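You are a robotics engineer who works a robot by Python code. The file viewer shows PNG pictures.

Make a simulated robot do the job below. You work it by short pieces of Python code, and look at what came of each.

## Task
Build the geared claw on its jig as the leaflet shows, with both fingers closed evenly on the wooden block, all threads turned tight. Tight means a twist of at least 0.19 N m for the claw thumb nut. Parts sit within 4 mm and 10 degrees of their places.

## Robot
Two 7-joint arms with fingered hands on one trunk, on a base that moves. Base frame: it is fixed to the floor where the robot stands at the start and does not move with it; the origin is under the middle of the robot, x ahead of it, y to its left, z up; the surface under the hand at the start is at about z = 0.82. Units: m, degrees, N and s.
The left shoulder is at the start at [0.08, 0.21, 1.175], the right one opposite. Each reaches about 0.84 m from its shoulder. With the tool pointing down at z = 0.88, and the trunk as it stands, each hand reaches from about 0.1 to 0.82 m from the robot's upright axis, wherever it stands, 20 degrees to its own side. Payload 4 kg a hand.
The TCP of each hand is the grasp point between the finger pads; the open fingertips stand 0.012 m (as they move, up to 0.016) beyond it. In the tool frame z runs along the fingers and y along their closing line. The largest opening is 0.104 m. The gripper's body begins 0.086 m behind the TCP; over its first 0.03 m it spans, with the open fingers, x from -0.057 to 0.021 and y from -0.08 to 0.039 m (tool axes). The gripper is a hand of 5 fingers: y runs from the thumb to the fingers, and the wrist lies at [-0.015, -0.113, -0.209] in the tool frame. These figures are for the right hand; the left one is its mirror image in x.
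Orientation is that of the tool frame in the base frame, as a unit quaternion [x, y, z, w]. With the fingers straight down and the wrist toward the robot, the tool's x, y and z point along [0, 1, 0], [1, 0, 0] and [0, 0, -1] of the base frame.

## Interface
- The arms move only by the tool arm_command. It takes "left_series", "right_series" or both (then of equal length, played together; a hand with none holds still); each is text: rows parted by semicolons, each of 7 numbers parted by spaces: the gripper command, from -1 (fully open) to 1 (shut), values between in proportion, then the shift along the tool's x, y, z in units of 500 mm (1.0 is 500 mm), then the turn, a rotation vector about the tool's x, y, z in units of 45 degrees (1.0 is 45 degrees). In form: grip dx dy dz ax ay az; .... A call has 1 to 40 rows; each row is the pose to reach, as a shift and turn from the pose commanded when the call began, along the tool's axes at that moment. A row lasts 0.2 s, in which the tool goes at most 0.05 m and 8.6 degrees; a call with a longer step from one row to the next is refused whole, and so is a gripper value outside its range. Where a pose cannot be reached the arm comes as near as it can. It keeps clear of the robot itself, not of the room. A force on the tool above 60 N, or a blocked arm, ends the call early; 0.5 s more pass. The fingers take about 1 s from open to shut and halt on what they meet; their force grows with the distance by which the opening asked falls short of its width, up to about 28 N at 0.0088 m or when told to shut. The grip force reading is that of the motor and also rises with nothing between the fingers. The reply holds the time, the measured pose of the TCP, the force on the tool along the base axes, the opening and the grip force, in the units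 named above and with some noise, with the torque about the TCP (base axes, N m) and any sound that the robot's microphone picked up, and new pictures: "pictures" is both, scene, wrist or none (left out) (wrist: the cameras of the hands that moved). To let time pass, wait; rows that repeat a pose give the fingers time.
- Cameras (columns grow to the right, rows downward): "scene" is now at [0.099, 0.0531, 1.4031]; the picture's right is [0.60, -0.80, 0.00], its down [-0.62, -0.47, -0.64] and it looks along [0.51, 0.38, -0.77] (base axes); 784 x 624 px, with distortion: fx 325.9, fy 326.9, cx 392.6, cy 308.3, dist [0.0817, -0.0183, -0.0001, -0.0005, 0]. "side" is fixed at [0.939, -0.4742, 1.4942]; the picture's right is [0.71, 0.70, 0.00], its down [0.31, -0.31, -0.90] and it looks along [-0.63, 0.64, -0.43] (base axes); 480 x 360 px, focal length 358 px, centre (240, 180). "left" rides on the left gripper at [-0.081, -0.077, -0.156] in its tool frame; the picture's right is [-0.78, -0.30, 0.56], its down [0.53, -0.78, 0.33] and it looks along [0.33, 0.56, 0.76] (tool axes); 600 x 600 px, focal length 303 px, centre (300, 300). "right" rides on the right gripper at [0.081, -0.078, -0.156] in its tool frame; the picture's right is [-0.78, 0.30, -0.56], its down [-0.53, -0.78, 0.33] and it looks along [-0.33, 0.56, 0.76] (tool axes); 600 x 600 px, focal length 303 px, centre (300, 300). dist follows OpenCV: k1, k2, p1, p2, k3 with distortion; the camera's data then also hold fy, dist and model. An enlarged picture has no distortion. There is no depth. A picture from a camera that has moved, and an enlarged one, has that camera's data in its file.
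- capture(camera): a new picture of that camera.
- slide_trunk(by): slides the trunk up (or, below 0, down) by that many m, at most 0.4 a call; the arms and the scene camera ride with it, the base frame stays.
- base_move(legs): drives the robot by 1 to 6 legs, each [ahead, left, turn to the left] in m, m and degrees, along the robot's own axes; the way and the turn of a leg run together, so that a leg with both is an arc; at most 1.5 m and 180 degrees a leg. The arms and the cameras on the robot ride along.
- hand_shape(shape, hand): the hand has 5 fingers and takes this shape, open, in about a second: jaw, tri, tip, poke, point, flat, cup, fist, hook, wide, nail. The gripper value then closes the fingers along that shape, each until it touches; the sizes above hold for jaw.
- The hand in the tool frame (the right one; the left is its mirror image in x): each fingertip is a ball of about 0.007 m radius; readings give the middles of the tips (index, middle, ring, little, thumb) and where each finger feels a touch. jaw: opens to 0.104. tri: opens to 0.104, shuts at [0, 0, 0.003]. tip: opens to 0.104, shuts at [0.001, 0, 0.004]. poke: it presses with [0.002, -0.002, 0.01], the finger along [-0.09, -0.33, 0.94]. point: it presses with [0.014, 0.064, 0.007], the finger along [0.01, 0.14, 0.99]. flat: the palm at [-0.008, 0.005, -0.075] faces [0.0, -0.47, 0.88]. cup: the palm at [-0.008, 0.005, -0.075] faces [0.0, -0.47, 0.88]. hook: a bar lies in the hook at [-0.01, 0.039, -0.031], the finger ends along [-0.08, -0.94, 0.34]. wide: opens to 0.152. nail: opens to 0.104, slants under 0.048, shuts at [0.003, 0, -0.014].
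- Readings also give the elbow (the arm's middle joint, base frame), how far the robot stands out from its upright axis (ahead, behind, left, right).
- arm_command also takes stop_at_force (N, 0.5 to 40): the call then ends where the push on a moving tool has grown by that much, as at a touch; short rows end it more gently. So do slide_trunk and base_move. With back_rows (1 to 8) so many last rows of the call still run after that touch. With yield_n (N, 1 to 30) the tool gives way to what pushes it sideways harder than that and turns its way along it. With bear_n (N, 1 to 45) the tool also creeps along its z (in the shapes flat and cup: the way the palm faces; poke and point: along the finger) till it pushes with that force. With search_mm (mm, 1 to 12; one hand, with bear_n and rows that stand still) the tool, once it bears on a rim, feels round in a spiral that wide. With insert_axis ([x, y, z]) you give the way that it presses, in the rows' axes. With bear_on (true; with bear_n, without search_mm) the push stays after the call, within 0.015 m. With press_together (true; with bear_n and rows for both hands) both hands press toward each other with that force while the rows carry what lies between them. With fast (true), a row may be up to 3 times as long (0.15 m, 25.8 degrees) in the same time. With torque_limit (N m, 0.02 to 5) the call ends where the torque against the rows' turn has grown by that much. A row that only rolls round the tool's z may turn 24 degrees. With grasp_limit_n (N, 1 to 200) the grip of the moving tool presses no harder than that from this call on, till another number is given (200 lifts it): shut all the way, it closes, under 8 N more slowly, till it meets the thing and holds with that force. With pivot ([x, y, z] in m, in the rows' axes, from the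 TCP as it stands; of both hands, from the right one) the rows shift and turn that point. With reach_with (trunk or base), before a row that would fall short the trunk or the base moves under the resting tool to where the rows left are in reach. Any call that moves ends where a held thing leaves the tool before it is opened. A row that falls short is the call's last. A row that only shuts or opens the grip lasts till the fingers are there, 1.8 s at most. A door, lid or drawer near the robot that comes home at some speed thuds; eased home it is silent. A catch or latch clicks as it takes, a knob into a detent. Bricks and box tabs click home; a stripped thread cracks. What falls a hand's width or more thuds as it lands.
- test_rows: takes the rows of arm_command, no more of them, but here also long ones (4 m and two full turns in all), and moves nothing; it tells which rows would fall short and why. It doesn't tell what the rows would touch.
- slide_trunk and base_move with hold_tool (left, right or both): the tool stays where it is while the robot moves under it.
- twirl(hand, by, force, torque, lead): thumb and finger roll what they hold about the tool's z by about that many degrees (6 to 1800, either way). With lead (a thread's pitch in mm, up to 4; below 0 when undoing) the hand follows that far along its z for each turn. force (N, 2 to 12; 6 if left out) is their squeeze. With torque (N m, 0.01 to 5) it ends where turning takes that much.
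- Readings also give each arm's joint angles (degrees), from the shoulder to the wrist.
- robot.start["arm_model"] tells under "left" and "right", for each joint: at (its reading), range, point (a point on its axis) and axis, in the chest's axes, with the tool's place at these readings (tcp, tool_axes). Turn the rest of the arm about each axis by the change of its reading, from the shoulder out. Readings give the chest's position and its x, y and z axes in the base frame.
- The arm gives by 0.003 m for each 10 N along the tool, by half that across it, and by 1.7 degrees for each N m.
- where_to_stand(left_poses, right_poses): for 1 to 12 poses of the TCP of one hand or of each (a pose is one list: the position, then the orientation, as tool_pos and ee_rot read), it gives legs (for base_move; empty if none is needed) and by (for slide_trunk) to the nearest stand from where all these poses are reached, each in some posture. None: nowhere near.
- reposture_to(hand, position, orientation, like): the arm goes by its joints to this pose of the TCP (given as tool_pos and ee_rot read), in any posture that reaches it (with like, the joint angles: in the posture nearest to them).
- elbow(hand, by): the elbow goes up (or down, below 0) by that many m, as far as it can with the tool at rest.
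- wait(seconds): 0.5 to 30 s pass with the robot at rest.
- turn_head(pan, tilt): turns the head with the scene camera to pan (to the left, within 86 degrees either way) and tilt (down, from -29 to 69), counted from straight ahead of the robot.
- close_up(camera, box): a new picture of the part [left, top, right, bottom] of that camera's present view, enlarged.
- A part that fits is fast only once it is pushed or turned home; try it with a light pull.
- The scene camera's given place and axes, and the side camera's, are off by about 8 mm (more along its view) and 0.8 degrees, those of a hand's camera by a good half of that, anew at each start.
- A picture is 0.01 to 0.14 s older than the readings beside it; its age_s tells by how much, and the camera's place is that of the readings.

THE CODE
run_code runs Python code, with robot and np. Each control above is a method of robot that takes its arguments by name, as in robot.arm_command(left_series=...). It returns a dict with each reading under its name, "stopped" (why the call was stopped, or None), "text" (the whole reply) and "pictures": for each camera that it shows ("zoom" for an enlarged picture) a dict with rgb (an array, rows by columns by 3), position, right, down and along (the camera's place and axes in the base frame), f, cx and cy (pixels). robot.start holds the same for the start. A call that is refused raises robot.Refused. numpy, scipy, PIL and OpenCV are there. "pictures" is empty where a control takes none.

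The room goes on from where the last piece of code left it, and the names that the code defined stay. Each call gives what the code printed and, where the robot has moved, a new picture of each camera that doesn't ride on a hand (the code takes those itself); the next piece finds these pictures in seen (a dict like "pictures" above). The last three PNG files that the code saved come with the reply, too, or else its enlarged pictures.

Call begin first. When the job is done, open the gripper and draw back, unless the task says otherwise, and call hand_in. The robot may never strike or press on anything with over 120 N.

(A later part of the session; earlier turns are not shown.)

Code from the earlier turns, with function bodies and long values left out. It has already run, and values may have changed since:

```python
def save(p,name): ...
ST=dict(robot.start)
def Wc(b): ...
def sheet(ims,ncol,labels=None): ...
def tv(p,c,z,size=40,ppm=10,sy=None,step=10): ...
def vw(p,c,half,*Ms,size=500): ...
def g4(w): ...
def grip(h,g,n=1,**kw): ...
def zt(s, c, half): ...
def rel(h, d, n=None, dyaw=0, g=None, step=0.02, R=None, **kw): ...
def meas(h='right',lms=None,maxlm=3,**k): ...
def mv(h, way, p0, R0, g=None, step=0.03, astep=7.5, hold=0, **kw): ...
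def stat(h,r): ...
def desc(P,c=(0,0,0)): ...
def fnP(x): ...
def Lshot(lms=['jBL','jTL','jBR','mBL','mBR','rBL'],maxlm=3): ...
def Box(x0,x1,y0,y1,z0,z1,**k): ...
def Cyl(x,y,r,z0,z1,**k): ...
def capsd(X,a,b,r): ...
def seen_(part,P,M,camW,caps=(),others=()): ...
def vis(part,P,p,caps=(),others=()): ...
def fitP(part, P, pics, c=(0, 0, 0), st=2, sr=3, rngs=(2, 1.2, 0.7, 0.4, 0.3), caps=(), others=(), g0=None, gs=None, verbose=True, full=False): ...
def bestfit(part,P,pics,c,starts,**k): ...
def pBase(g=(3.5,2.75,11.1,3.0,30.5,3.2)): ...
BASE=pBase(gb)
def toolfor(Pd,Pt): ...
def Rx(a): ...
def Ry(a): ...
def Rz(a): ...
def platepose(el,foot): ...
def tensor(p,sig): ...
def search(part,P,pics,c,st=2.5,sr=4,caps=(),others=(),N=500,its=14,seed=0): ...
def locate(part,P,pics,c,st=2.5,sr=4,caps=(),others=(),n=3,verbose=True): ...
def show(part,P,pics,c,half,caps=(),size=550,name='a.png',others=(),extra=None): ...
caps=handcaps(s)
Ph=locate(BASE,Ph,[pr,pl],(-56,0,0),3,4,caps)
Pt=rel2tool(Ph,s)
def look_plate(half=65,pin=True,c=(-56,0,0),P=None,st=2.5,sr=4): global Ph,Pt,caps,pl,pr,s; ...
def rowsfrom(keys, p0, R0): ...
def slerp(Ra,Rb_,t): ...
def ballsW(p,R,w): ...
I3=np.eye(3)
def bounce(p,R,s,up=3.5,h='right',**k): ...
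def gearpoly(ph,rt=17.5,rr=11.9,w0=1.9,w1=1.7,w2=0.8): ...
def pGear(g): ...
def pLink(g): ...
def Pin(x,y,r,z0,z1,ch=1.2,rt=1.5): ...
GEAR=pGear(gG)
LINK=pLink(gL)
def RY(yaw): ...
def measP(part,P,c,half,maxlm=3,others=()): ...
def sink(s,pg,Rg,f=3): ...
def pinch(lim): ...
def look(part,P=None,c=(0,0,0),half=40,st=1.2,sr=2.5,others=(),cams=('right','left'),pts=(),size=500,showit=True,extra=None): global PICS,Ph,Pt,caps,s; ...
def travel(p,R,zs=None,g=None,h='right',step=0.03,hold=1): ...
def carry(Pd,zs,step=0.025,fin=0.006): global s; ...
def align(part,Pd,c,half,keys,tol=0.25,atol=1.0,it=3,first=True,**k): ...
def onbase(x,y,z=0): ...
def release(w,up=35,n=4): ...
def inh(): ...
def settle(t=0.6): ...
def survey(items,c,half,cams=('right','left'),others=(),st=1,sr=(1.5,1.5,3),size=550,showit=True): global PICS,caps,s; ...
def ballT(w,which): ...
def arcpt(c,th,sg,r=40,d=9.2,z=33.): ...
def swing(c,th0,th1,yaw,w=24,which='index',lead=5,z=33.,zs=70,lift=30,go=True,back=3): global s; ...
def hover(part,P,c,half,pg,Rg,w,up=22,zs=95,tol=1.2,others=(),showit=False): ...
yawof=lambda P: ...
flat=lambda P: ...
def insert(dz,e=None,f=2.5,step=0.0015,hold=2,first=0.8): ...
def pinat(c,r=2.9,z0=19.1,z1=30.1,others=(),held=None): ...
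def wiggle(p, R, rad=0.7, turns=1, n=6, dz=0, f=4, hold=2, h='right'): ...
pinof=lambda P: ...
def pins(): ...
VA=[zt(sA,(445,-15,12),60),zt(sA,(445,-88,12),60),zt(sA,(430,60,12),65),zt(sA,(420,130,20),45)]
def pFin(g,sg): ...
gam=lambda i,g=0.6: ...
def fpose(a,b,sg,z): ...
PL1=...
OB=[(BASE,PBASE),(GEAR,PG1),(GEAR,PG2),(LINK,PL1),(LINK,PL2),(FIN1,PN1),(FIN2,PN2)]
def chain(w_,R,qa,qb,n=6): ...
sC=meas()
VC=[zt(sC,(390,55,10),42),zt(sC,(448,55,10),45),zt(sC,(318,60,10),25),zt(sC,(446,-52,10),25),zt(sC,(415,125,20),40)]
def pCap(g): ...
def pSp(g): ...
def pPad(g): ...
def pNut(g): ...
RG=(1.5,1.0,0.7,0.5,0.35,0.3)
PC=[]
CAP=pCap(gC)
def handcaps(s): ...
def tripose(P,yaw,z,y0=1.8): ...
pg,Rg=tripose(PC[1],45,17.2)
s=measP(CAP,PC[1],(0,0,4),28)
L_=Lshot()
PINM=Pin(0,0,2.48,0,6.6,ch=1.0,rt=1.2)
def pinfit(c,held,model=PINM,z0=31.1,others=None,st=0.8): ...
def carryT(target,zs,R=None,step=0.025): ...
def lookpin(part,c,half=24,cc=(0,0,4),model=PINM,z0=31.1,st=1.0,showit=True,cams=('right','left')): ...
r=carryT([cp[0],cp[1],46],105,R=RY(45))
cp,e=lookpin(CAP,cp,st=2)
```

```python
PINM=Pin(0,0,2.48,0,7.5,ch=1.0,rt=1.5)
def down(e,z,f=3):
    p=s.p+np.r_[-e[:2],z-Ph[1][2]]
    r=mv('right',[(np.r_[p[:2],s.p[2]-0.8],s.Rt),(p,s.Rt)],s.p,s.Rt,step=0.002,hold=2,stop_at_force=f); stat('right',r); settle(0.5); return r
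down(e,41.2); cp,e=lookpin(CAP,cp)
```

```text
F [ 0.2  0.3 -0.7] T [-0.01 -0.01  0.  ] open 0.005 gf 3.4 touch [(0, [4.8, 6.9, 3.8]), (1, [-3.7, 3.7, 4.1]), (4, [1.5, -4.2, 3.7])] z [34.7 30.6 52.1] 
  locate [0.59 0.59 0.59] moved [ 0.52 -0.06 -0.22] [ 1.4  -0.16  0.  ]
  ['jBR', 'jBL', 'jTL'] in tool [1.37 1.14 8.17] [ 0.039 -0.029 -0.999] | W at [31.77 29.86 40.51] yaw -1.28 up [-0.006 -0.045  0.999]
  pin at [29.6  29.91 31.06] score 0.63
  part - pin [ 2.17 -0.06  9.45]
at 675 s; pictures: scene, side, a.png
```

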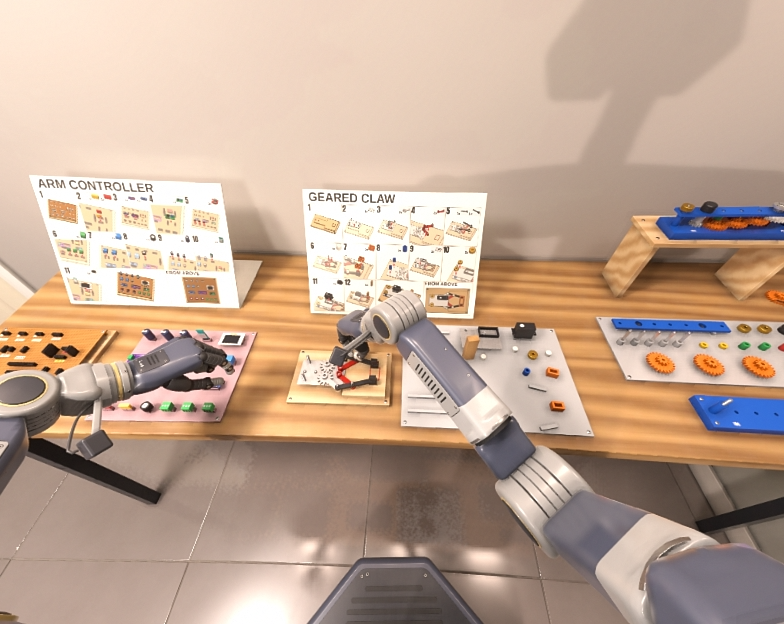

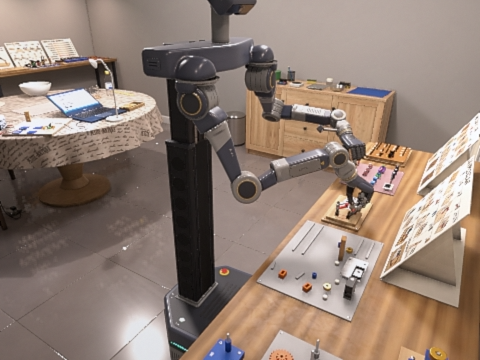

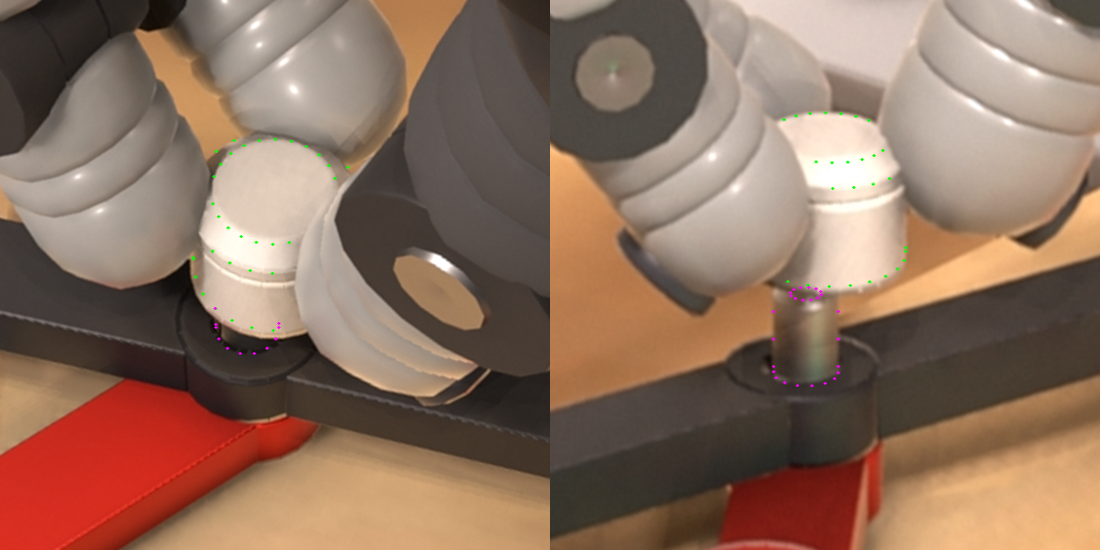

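```python
cp=np.array([29.9,30.2,31.1])
def lookT(part,cp,cc=(0,0,4),half=24,st=1.0,showit=True,model=PINM,cams=('right','left')):
    look(part,None,cc,half,st=st,sr=(2,2,0.001),others=OB,showit=False,cams=cams); e=Ph[1]-cp
    if showit: save(sheet([vw(p_,Ph[1]+[0,0,0],half-3,vis(part,Ph,p_,caps,OB),vis(model,(I3,cp),p_,caps,[(part,Ph)]),size=550) for p_ in PICS],len(PICS)),'a.png')
    print('  part - pin',e.round(2)); return e
def centre(part,cp,z,tol=0.45,it=4,e=None,**k):
    for i in range(it+1):
        if e is None or i>0: e=lookT(part,cp,**k)
        if np.linalg.norm(e[:2])<tol or i==it: return e
        d=np.r_[-e[:2],z-Ph[1][2]]
        if np.linalg.norm(d)>1.0: mv('right',[(s.p+d,s.Rt)],s.p,s.Rt,step=0.003,hold=2)
        else: bounce(s.p+d,s.Rt,s,up=2)
        settle(0.5)
e=centre(CAP,cp,41.0,e=Ph[1]-cp)
```

```text
locate [0.6  0.59 0.59] moved [ 0.03  0.02 -0.08] [-0.3  -0.22 -0.  ]
  ['jBR', 'jBL', 'jTL'] in tool [1.34 1.14 8.25] [ 0.038 -0.022 -0.999] | W at [29.76 30.65 41.35] yaw -1.29 up [-0.011 -0.041  0.999]
  part - pin [-0.14  0.45 10.25]
  locate [0.6 0.6 0.6] moved [ 0.02  0.03 -0.01] [ 0.29 -0.26  0.  ]
  ['jBR', 'jBL', 'jTL'] in tool [1.3  1.15 8.26] [ 0.045 -0.023 -0.999] | W at [30.08 30.54 40.88] yaw -1.29 up [-0.016 -0.046  0.999]
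  part - pin [0.18 0.34 9.78]
at 678 s; pictures: scene, side, a.png
```

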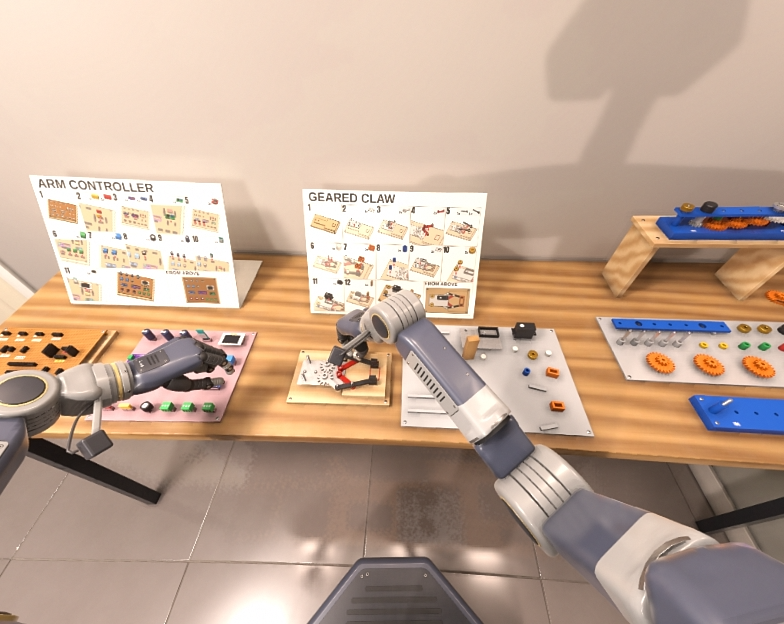

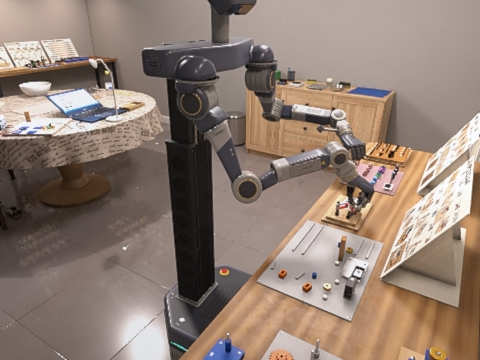

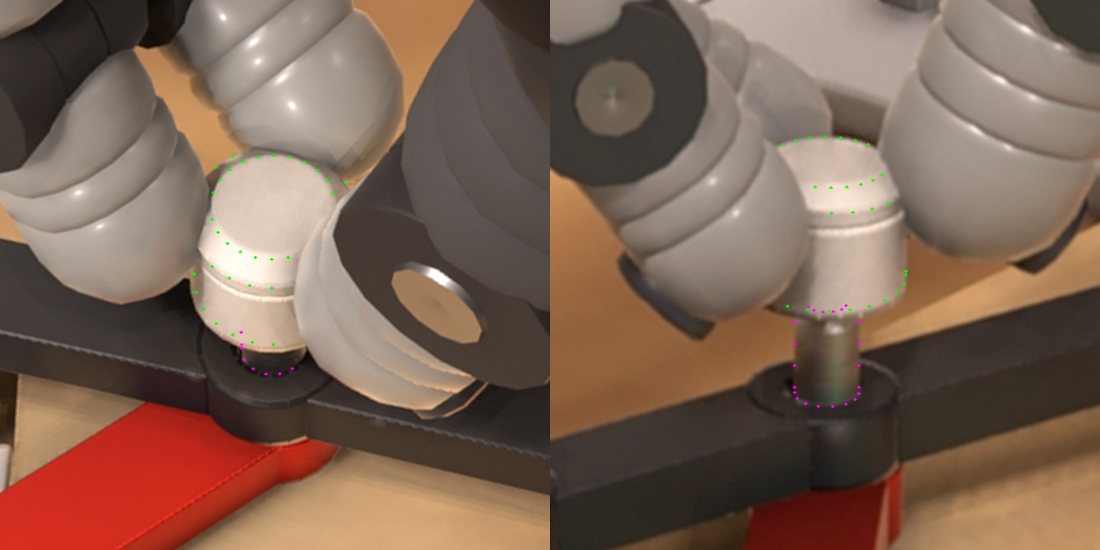

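```python
p=s.p+np.r_[-e[:2],37.4-Ph[1][2]]
wiggle(p,s.Rt,0.5,1,dz=1.2,f=3); settle(0.5)
e=lookT(CAP,cp,st=1.5); print(s.p)
```

```text
F [0.5 0.4 0.1] T [ 0.02  0.01 -0.03] open 0.0048 gf 2.7 touch [(0, [6.3, 6.4, 3.7]), (1, [-4.1, 4.4, 3.6]), (4, [1.0, -4.7, 4.3])] z [33.3 31.  48.9] 
  locate [0.54 0.54 0.5 ] moved [-0.46 -0.25 -0.08] [ 1.21  3.5  -0.03]
  ['jBR', 'jBL', 'jTL'] in tool [1.81 1.3  8.34] [ 0.017 -0.081 -0.997] | W at [29.5  30.35 36.65] yaw -1.32 up [ 0.044 -0.067  0.997]
  part - pin [-0.4   0.15  5.55]
[31.8674 30.4408 48.972 ]
at 682 s; pictures: scene, side, a.png
```

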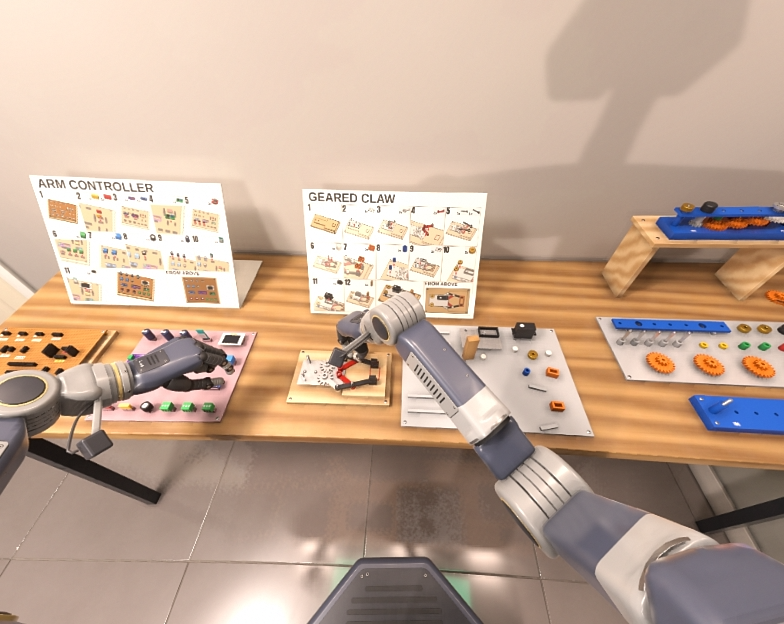

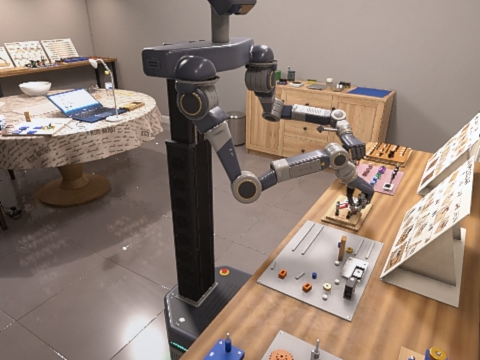

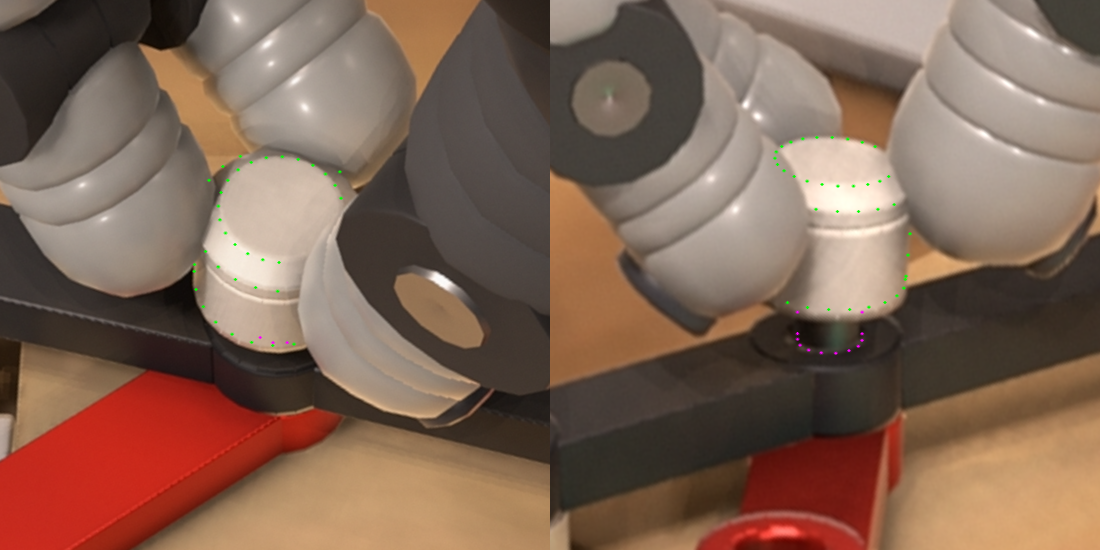

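```python
insert(4.2,np.array([[0.3,-0.5,0]]),f=3,step=0.001); r=settle(0.5); stat('right',r)
e=lookT(CAP,cp,st=2); print(s.p)
```

```text
F [0.1 0.2 0.1] T [-0.    0.03  0.01] open 0.0048 gf 3.5 touch [(0, [6.1, 5.8, 4.4]), (1, [-4.0, 4.4, 3.1]), (4, [1.5, -4.7, 3.3])] z [31.4 30.3 45.3] 
  F [ 0.  -0.5 -0.2] T [-0.    0.03 -0.05] open 0.004 gf 4.0 touch [(0, [5.4, 6.4, 3.8]), (1, [-4.0, 4.2, 4.4]), (4, [-0.2, -3.7, 3.8])] z [31.4 30.3 45.4] 
  locate [0.59 0.58 0.58] moved [-0.04  0.04  0.06] [0.09 0.6  0.  ]
  ['jBR', 'jBL', 'jTL'] in tool [1.8  1.36 8.28] [ 0.01  -0.089 -0.996] | W at [29.   30.91 33.13] yaw -1.31 up [ 0.056 -0.068  0.996]
  part - pin [-0.9   0.71  2.03]
[31.4564 30.9583 45.3906]
at 684 s; pictures: scene, side, a.png
```

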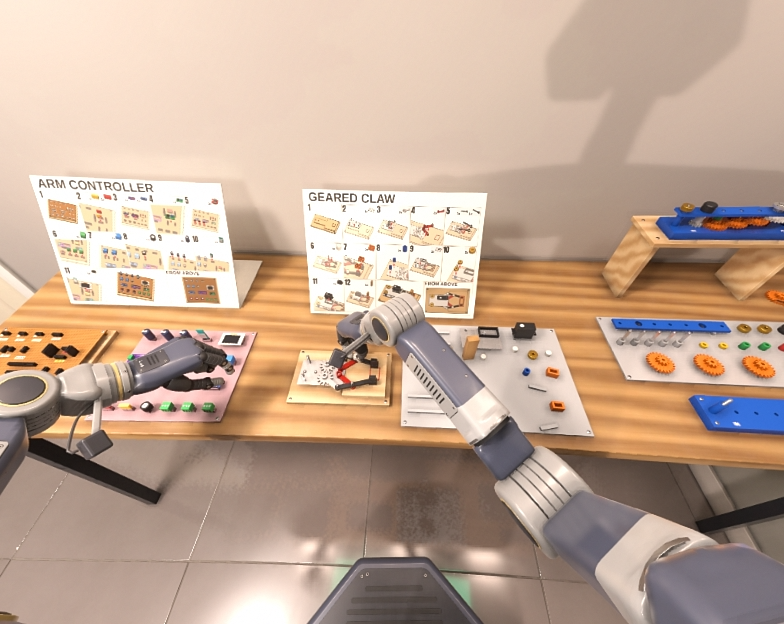

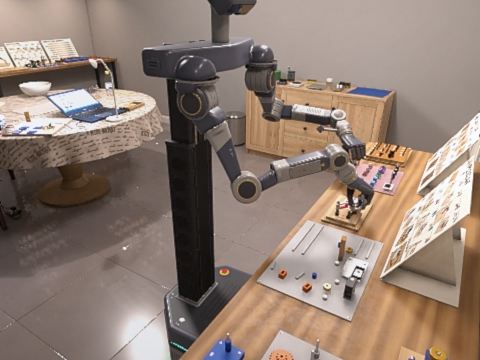

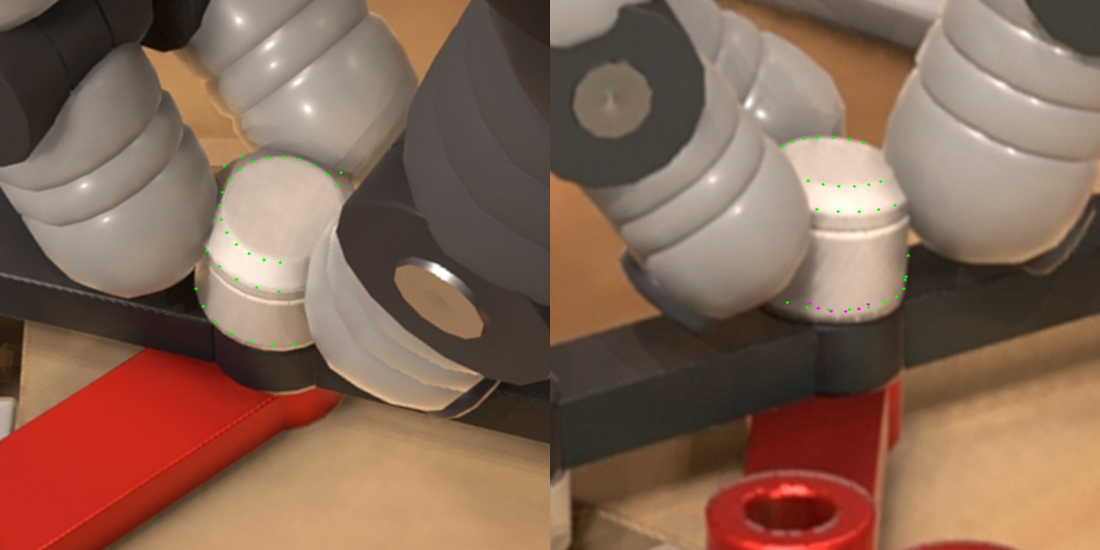

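```python
r=insert(1.8,np.array([[-0.3,0.3,0]]),f=3,step=0.0006); r=settle(0.5); stat('right',r); print(r['text'][-600:])
e=lookT(CAP,cp,st=1.5,showit=False); print(s.p)
release(16,up=30); settle(0.5)
PK1,=survey([(CAP,(I3,np.r_[Ph[1][:2],32]),(0,0,4))],np.r_[cp[:2],35],25,others=OB,st=1.5,sr=(2,2,0.001),size=600)
```

```text
F [0.1 0.3 2.4] T [ 0.    0.01 -0.01] open 0.0054 gf 4.4 touch [(0, [5.0, 8.1, 6.0]), (1, [-4.3, 3.8, 4.3]), (4, [1.7, -4.0, 3.6])] z [33.1 30.8 42.8] 
  F [0.7 0.9 2.8] T [-0.04  0.03 -0.02] open 0.0054 gf 4.1 touch [(0, [4.8, 7.8, 5.7]), (1, [-3.4, 4.6, 4.4]), (4, [0.3, -4.1, 4.2])] z [33.1 30.8 42.8] 
082, 0.0069, 0.0047], [-0.0251, -0.006, -0.0618], [-0.0373, -0.0062, -0.0683], [0.0004, -0.0102, 0.0025]]
right_touch: [[0.0048, 0.0078, 0.0057], [-0.0034, 0.0046, 0.0044], -, -, [0.0003, -0.0041, 0.0042]]
right_joint angles: [-10.0, 33.8, -28.6, 72.2, 18.5, -65.2, -4.2]
right_elbow: [0.2485, 0.2458, 0.9936]
trunk travel left (down, up): [-0.628, 0.212]
robot x, y, heading: [-0.0253, 0.367, 16.5]
stands out: [0.592, 0.27, 0.531, 0.283]
chest position: [-0.0274, 0.3675, 1.2523]
chest axes: [[0.9587, 0.2843, -0.0019], [-0.2843, 0.9587, -0.0013], [0.0015, 0.0018, 1.0]]
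head pan, tilt: [0.0, 48.0]
  locate [0.58 0.57 0.4 ] moved [-0.18  0.04  0.98] [-2.55 -2.97  0.04]
  ['jBR', 'jBL', 'jTL'] in tool [1.91 1.51 7.3 ] [ 0.016 -0.021 -1.   ] | W at [29.36 30.33 32.41] yaw -1.34 up [ 0.005 -0.025  1.   ]
  part - pin [-0.54  0.13  1.31]
[31.8071 30.507  43.7087]
  F [0.2 0.2 2.5] T [ 0.01  0.03 -0.03] open 0.0161 gf 0.1 touch [(0, [12.1, 16.5, 12.1])] z [33.3 31.  42.9] 
  locate [0.57 0.57 0.57] moved [0.05 0.07 0.42] [ 1.05 -1.34 -0.01]
    at [29.5  30.47 32.42] yaw -0.02 up [-0.023 -0.018  1.   ]
at 690 s; pictures: scene, side, a.png
```

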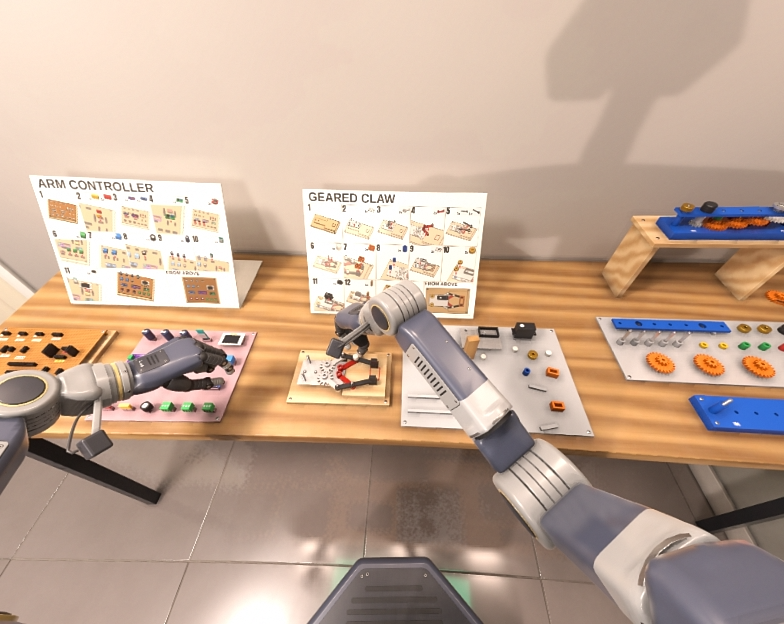

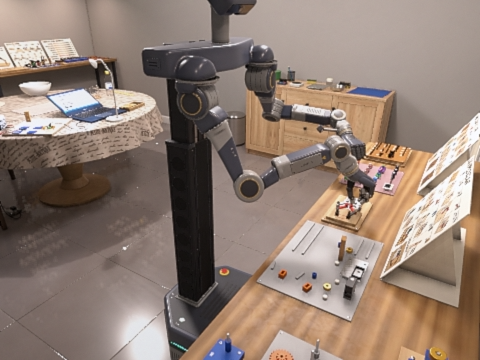

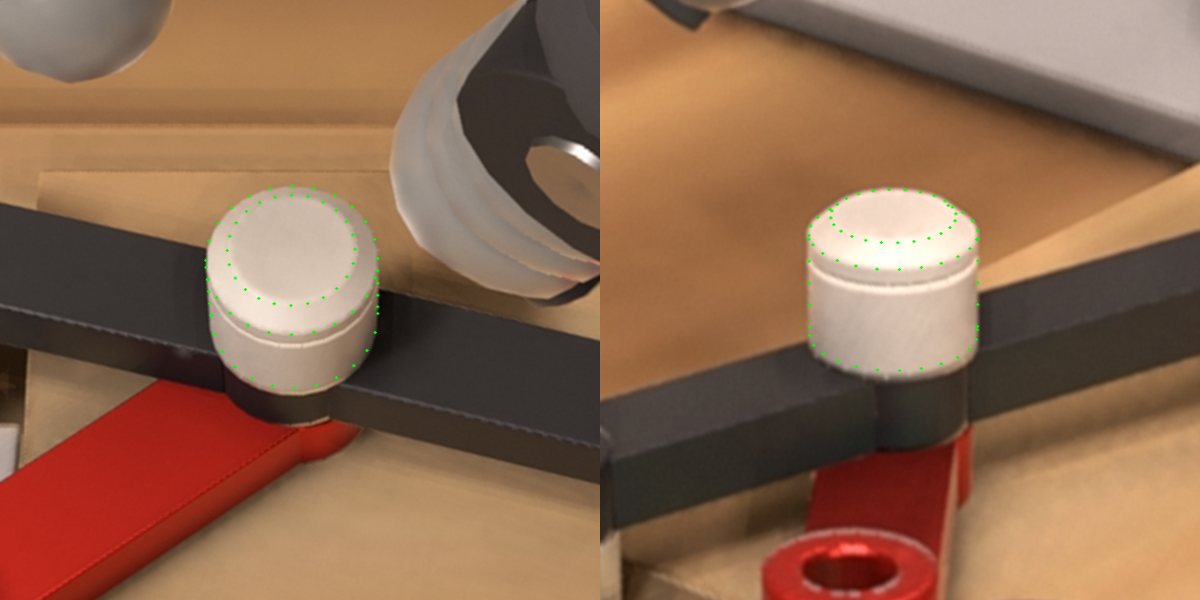

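```python
def press(c,ztop,F,yaw=45,w=32,zs=None,idx=4,lift=22):
    global s
    R=RY(yaw); r=grip('right',g4(w),4); r=settle(0.5); t=np.array(ST['right_fingertips'][idx])*1000
    b=np.array([0 if idx==4 else t[0],t[1],0]); p=np.r_[c[:2],ztop+11.3]-R@b
    travel(p+[0,0,7],R,zs=zs); settle(0.5); s=meas()
    r=mv('right',[(p+[0,0,2.5],R)],s.p,s.Rt,step=0.003,hold=1,stop_at_force=3); settle(0.5); s=meas()
    r=mv('right',[(p+[0,0,-9],R)],s.p,s.Rt,step=0.0007,hold=2,stop_at_force=F); stat('right',r); print([l for l in r['text'].split('\n') if 'sound' in l.lower() or 'heard' in l.lower() or 'click' in l.lower()])
    r=settle(0.5); stat('right',r); L_=Lshot(); im=vw(zt(L_,np.r_[c[:2],ztop],30),np.r_[c[:2],ztop-3],28,size=600); save(im,'b.png')
    r=rel('right',[0,0,lift],step=0.008,hold=1); settle(0.5)
press(PK1[1],41.6,10)
PK1,=survey([(CAP,PK1,(0,0,4))],np.r_[cp[:2],35],25,others=OB,st=1.5,sr=(2,2,0.001),size=600)
```

```text
right t=693 W [13.6 45.6 59.1] yaw 45.3 z [-0.002  0.005 -1.   ] F [ 0.7 -0.2  0.2] T [0.   0.02 0.  ] open 0.0321 gf 0.1 | stop: None
STOPPED: stopped in row 12 (right hand): the force on the tool changed by as much as was asked; the commanded pose now lies on the row's line, as far along as the tool got
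  F [-0.2  0.3  2.3] T [-0.06 -0.02  0.  ] open 0.0306 gf 0.1 touch [(4, [4.1, -27.8, 12.1])] z [12.  49.3 53.9] stopped in row 12 (right hand): the force on the tool changed by as much as was asked; the commanded pose now lies on the row's line, as far along as the tool got
[]
  F [-0.5  0.3  2.5] T [-0.09  0.01 -0.04] open 0.031 gf 0.0 touch [(4, [3.9, -27.7, 11.8])] z [13.2 49.  54.9] 
  locate [0.61 0.6  0.6 ] moved [ 0.84 -0.81  0.04] [-0.12 -0.01  0.  ]
    at [30.34 29.65 32.46] yaw -0.01 up [-0.024 -0.016  1.   ]
at 699 s; pictures: scene, side, b.png, a.png
```

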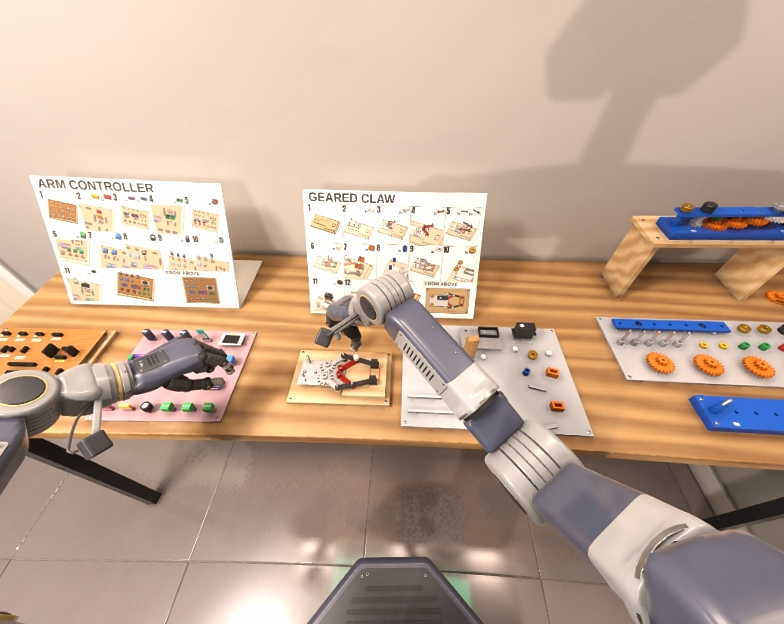

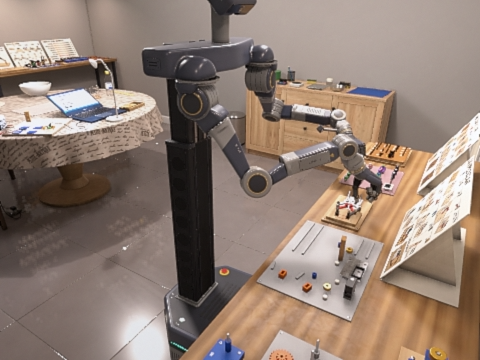

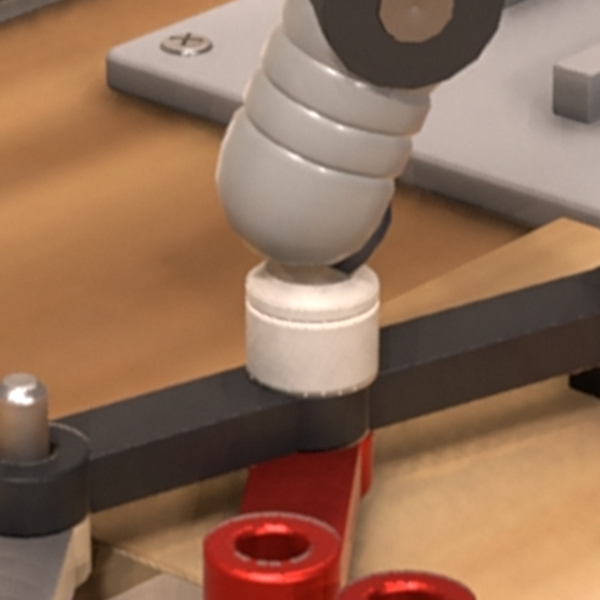

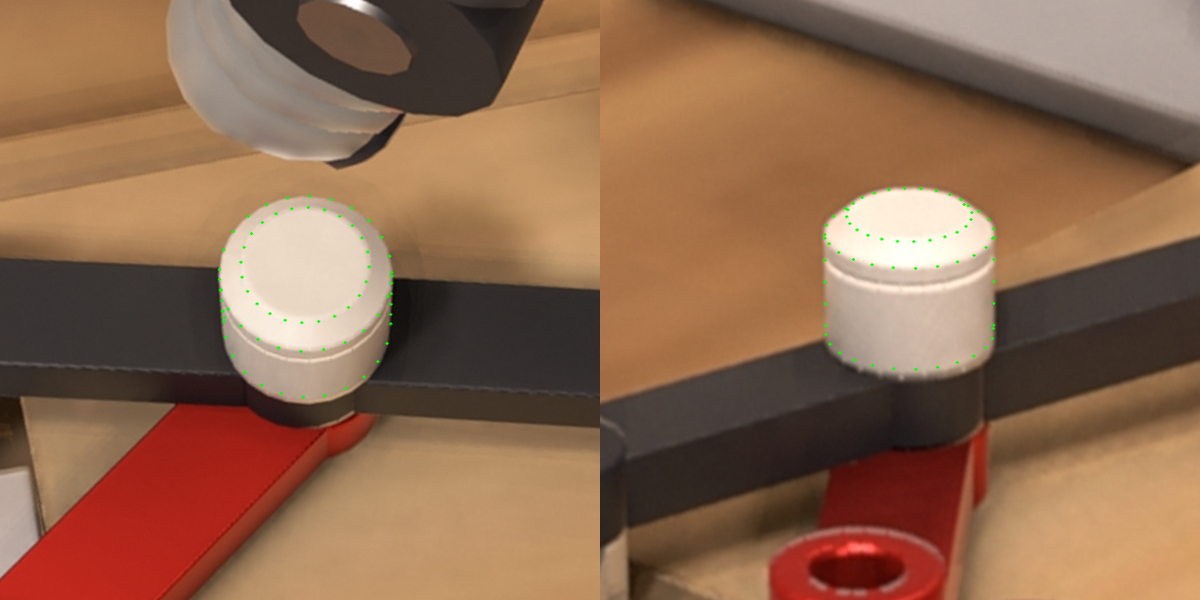

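```python
OB.append((CAP,PK1))
travel([395,60,105],RY(-20),zs=115,g=g4(90)); settle(0.6)
sE=meas(); print([o[0] for o in sE.ob],sE.p,Wc(sE.t))
VE=[zt(sE,(320,110,12),62),zt(sE,(415,125,20),40),zt(sE,(235,58,10),35),zt(sE,(283,60,40),50)]
save(sE.raw,'a.png')
travel([375,100,120],RY(70),zs=120); settle(0.6)
sF=meas(); print([o[0] for o in sF.ob],sF.p,Wc(sF.t))
VF=[zt(sF,(320,110,12),62),zt(sF,(415,125,20),40),zt(sF,(235,58,10),35),zt(sF,(283,60,40),50)]
save(sF.raw,'b.png')
save(sheet([vw(V[i],c,h,size=650) for V in (VE,VF) for i,c,h in((0,(320,110,12),58),(1,(415,125,20),36))],2),'c.png')
```

```text
right t=704 W [396.   58.7 104.2] yaw -20.2 z [ 0.005  0.007 -1.   ] F [-0.6 -0.2  0.2] T [ 0.    0.   -0.03] open 0.0935 gf 0.0 | stop: None
['mBR'] [395.9533  57.8434 104.0088] [295.1611  12.571  249.5134]
right t=708 W [374.9  99.5 120.3] yaw 70.2 z [-0.005 -0.009 -1.   ] F [ 0.1 -0.1 -0.2] T [-0.02  0.   -0.01] open 0.0934 gf 0.1 | stop: None
['mTR', 'mBL', 'mTL'] [374.8477  99.1066 120.3981] [420.4145   0.2197 267.1131]
at 708 s; pictures: scene, side, a.png, b.png, c.png
```

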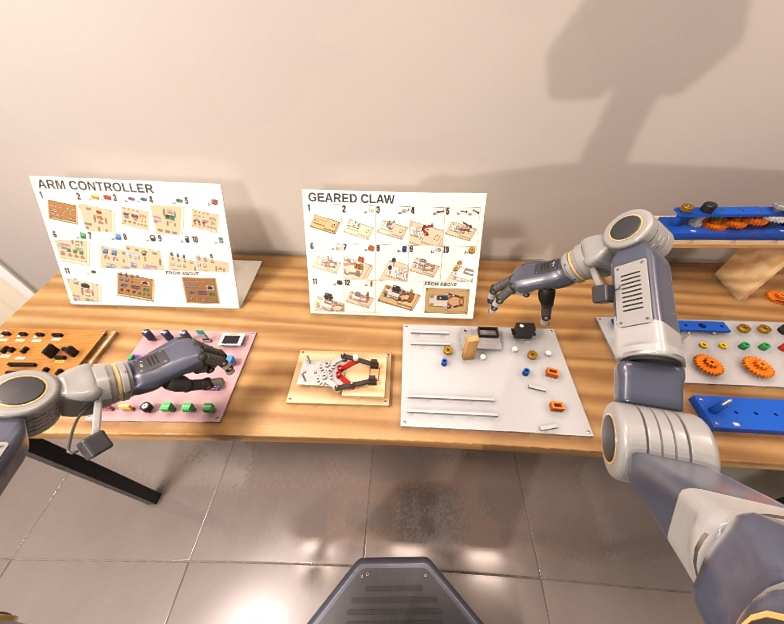

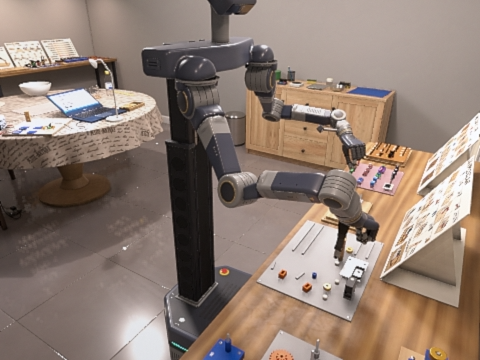

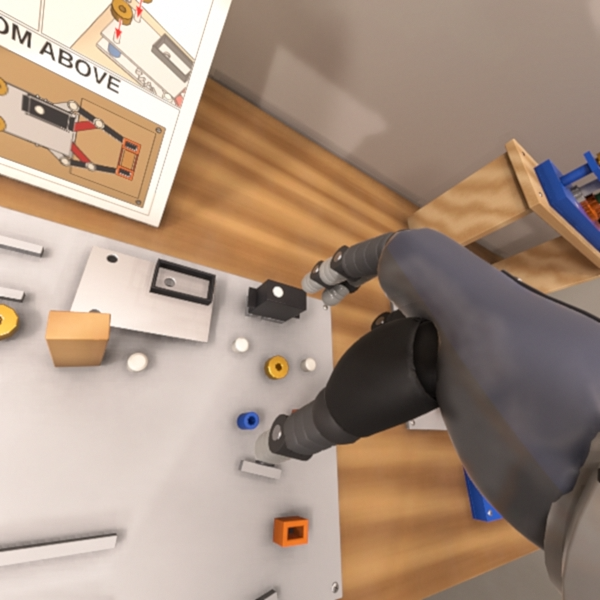

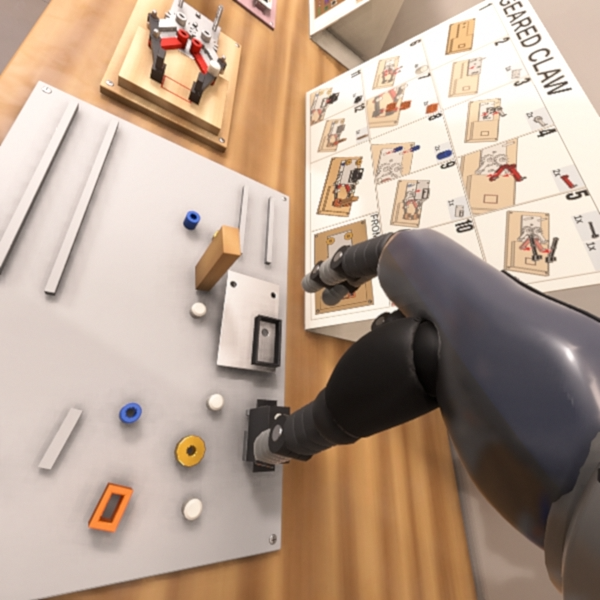

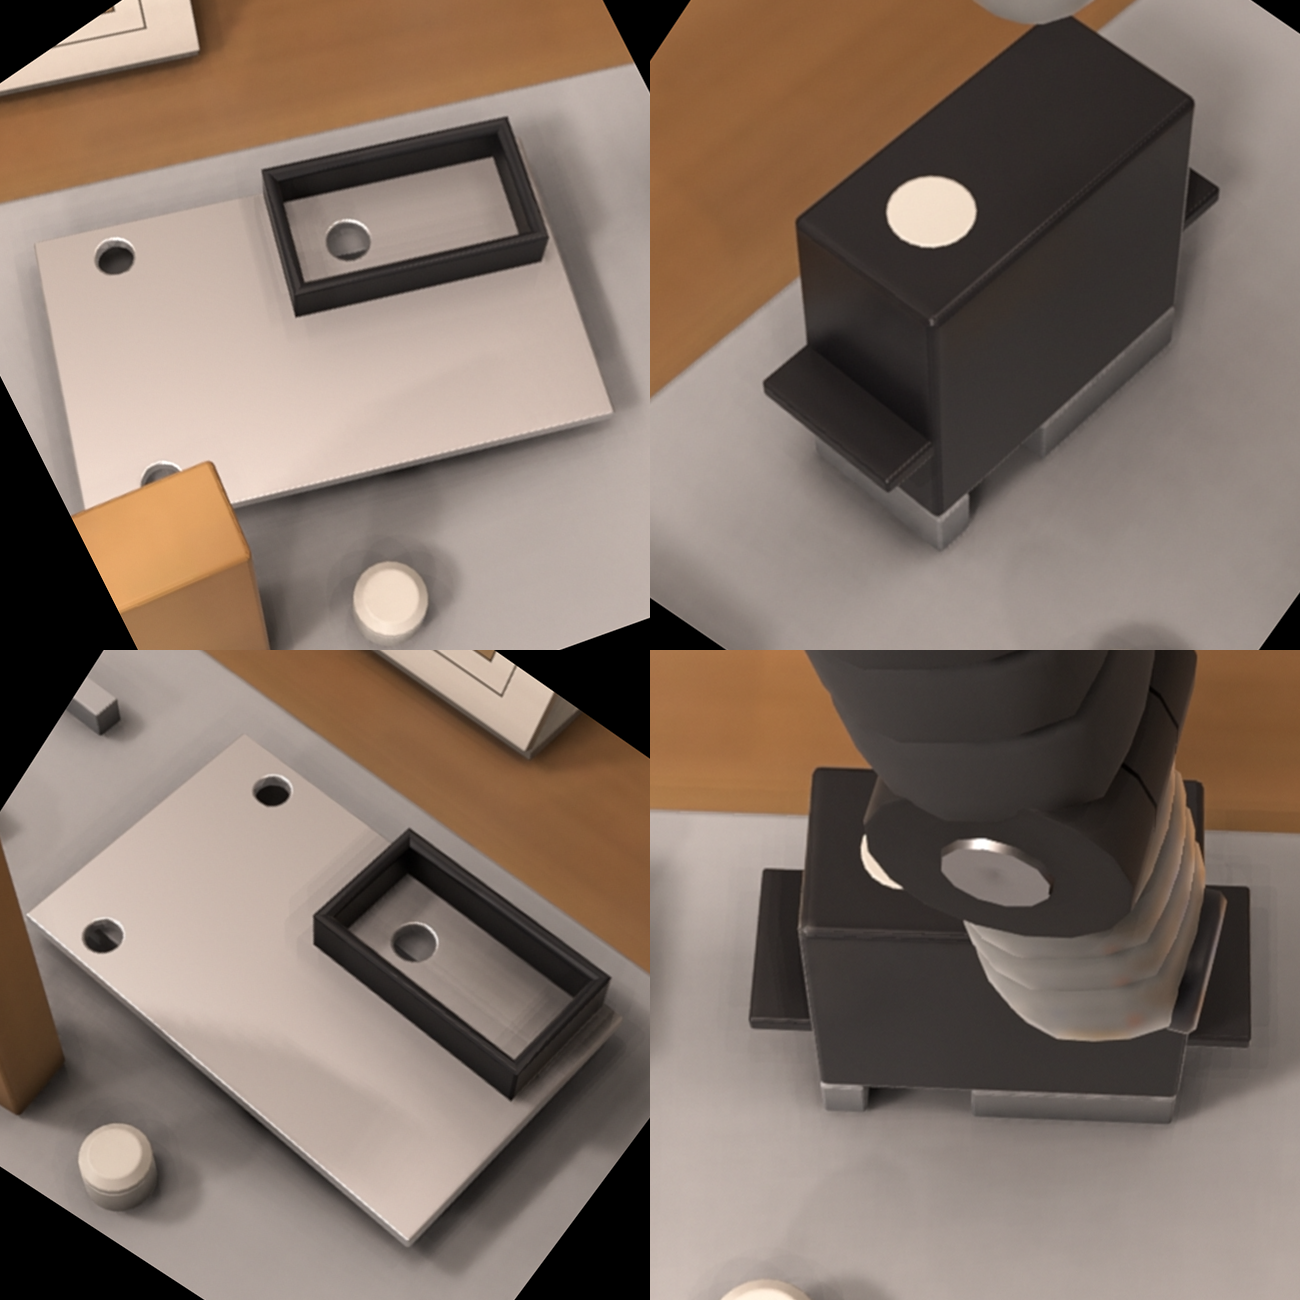

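```python
ims=[gam(tv(VE[0],(320,110),13,size=104,ppm=8,sy=70)),gam(tv(VF[0],(320,110),13,size=104,ppm=8,sy=70)),gam(tv(VE[1],(425,130),10,size=104,ppm=8,sy=70)),gam(tv(VC[4],(425,130),10,size=104,ppm=8,sy=70))]
save(sheet(ims,2),'a.png'); print(Wc(sE.t),Wc(sF.t),Wc(sC.t))
```

```text
[295.1611  12.571  249.5134] [420.4145   0.2197 267.1131] [379.9178 -64.2551 236.4757]
at 708 s; pictures: a.png
```

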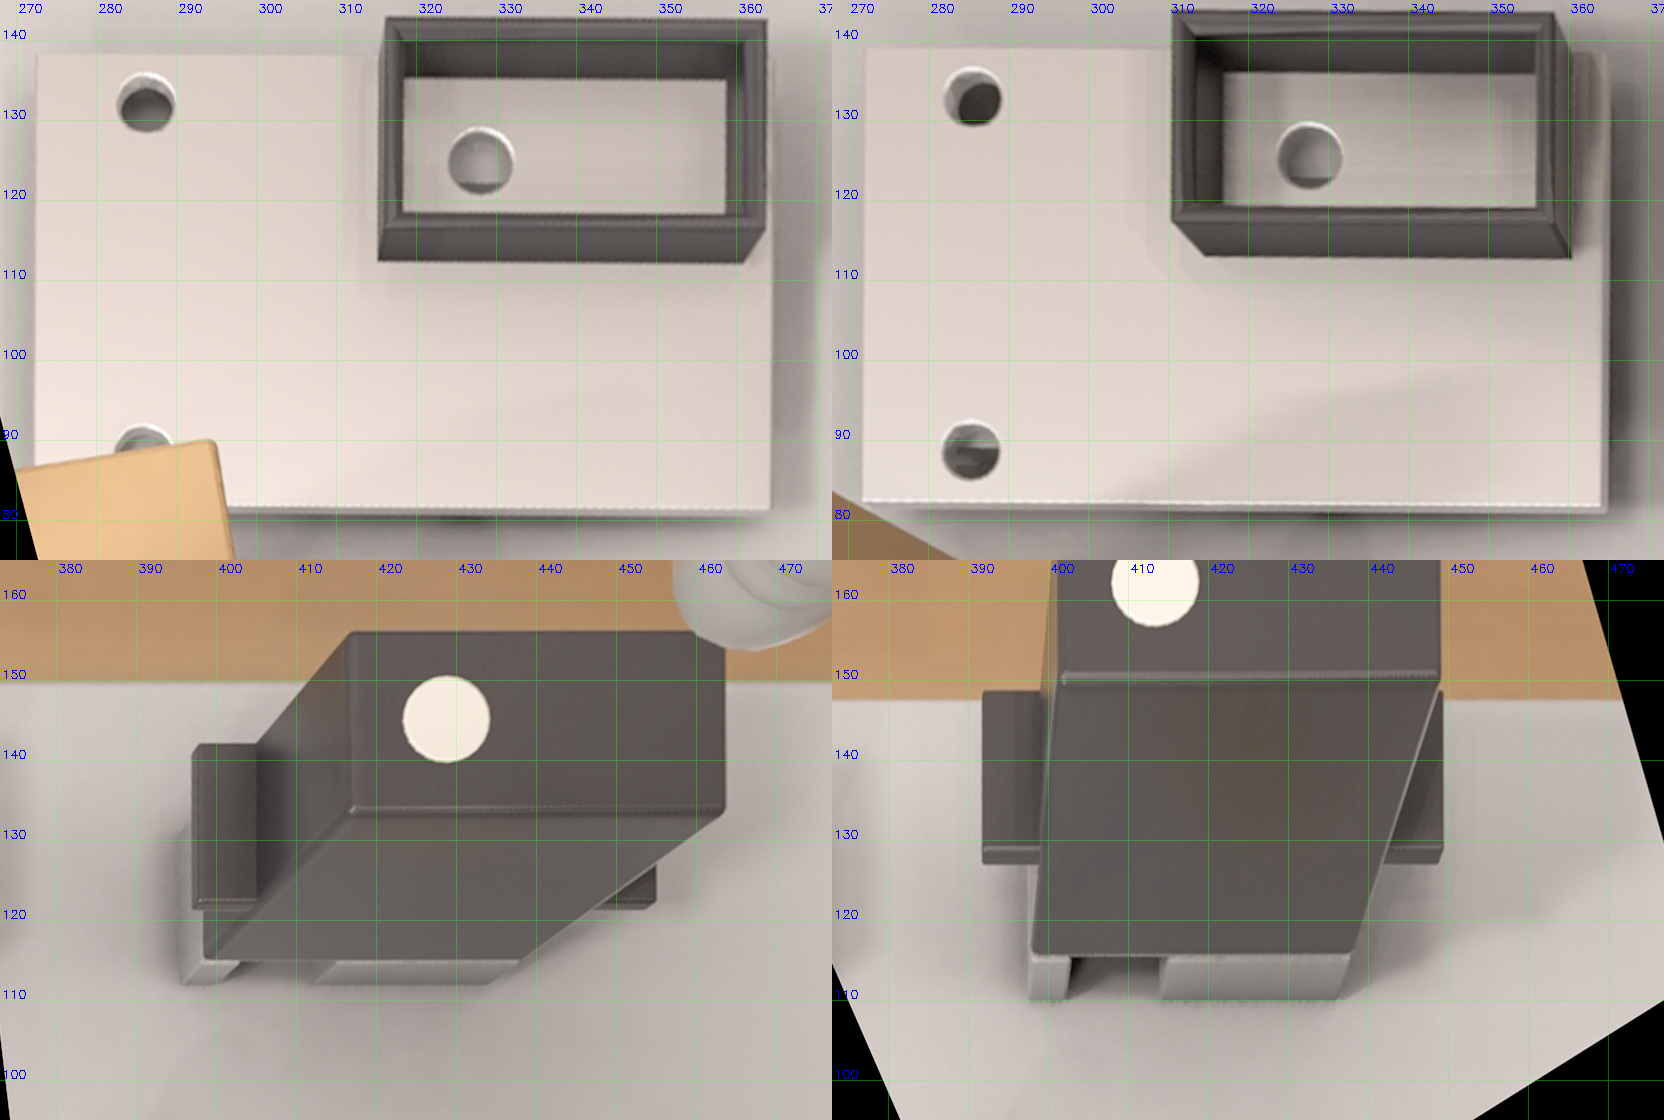

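```python
def pTop(g):
    x0,x1,hy,t,rh,cx0,cx1,cy0,cy1,ch_,wl=g
    return [Box(x0,x1,-hy,hy,0,t,step=2.5),Cyl(-74,22,rh,0,t,neg=True,bot=False),Cyl(-74,-22,rh,0,t,neg=True,bot=False),Cyl(-32,15,4.1,0,t,neg=True,bot=False),
            Box(cx0,cx1,cy0,cy1,t,t+ch_),Box(cx0+wl,cx1-wl,cy0+wl,cy1-wl,t,t+ch_+0.01,neg=True,side=False)]
PTP,gT,sc=fitP(pTop,(Rz(-0.4),np.array([359.7,110,10.3])),[VE[0],VF[0]],(-40,0,3),1,(0.5,0.5,1),RG,g0=[-88,4.4,28.2,2.7,3.6,-45.3,1,2.3,27.8,10,2.8],gs=0.6,full=True); print(desc(PTP)); TOP=pTop(gT)
def pSv(g):
    x0,x1,hy,h_,tl,tz0,tz1,ty,rd=g
    return [Box(x0,x1,-hy,hy,0,h_,step=2),Box(x0-tl,x0,-ty,ty,tz0,tz1),Box(x1,x1+tl,-ty,ty,tz0,tz1),Cyl(0,0,rd,h_,h_+0.1,bot=False,side=False)]
PSV,gV,sc=fitP(pSv,(Rz(0),np.array([408,124.3,11.5])),[VE[1],VC[4],VA[3]],(10,0,18),1,(0.5,0.5,1),(2.5,)+RG,g0=[-10,30,10,36,7,11,13.5,9,4.5],gs=1,full=True); print(desc(PSV)); SV=pSv(gV)
def pBl(g): return [Box(-g[0]/2,g[0]/2,-g[1]/2,g[1]/2,0,g[2],step=2)]
PBL,gB_,sc=fitP(pBl,(Rz(9),np.array([283.7,60.6,3.7])),[VE[3],VF[3]],(0,0,40),(1,1,0.2),(0.1,0.1,2),(2.5,)+RG,g0=[23.6,13.6,74.4],gs=1,full=True); print(desc(PBL)); BLK=pBl(gB_)
save(sheet([vw(V[0],(320,110,12),58,vis(TOP,PTP,V[0]),size=550) for V in (VE,VF)]+[vw(VE[3],(283,60,40),48,vis(BLK,PBL,VE[3]),size=550)]+[vw(p,(418,125,25),36,vis(SV,PSV,p),size=550) for p in (VE[1],VC[4])]+[vw(VF[3],(283,60,40),48,vis(BLK,PBL,VF[3]),size=550)],3),'a.png')
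```

```text
fitP [ 0.29 -0.3   0.69 -0.    0.27  0.06] [-87.45   4.41  28.31   2.71   3.43 -45.     0.77   2.15  27.2    9.75   2.25] score [0.55 0.59] [459, 480]
at [359.97 109.75  10.8 ] yaw -0.34 up [0.005 0.    1.   ]
  fitP [-0.21 -0.3   0.23 -0.25 -0.18 -0.1 ] [-9.97 29.94  9.51 36.03  6.86 13.88 13.91 10.2   4.55] score [0.56 0.67 0.66] [266, 286, 289]
at [407.84 123.94  11.7 ] yaw -0.10 up [-0.003  0.004  1.   ]
  fitP [ 0.6  -0.15  0.04  0.03 -0.05 -1.41] [23.95 13.36 74.98] score [0.73 0.83] [145, 198]
at [284.34  60.46   3.74] yaw 7.59 up [-0.001 -0.     1.   ]
at 708 s; pictures: a.png
```

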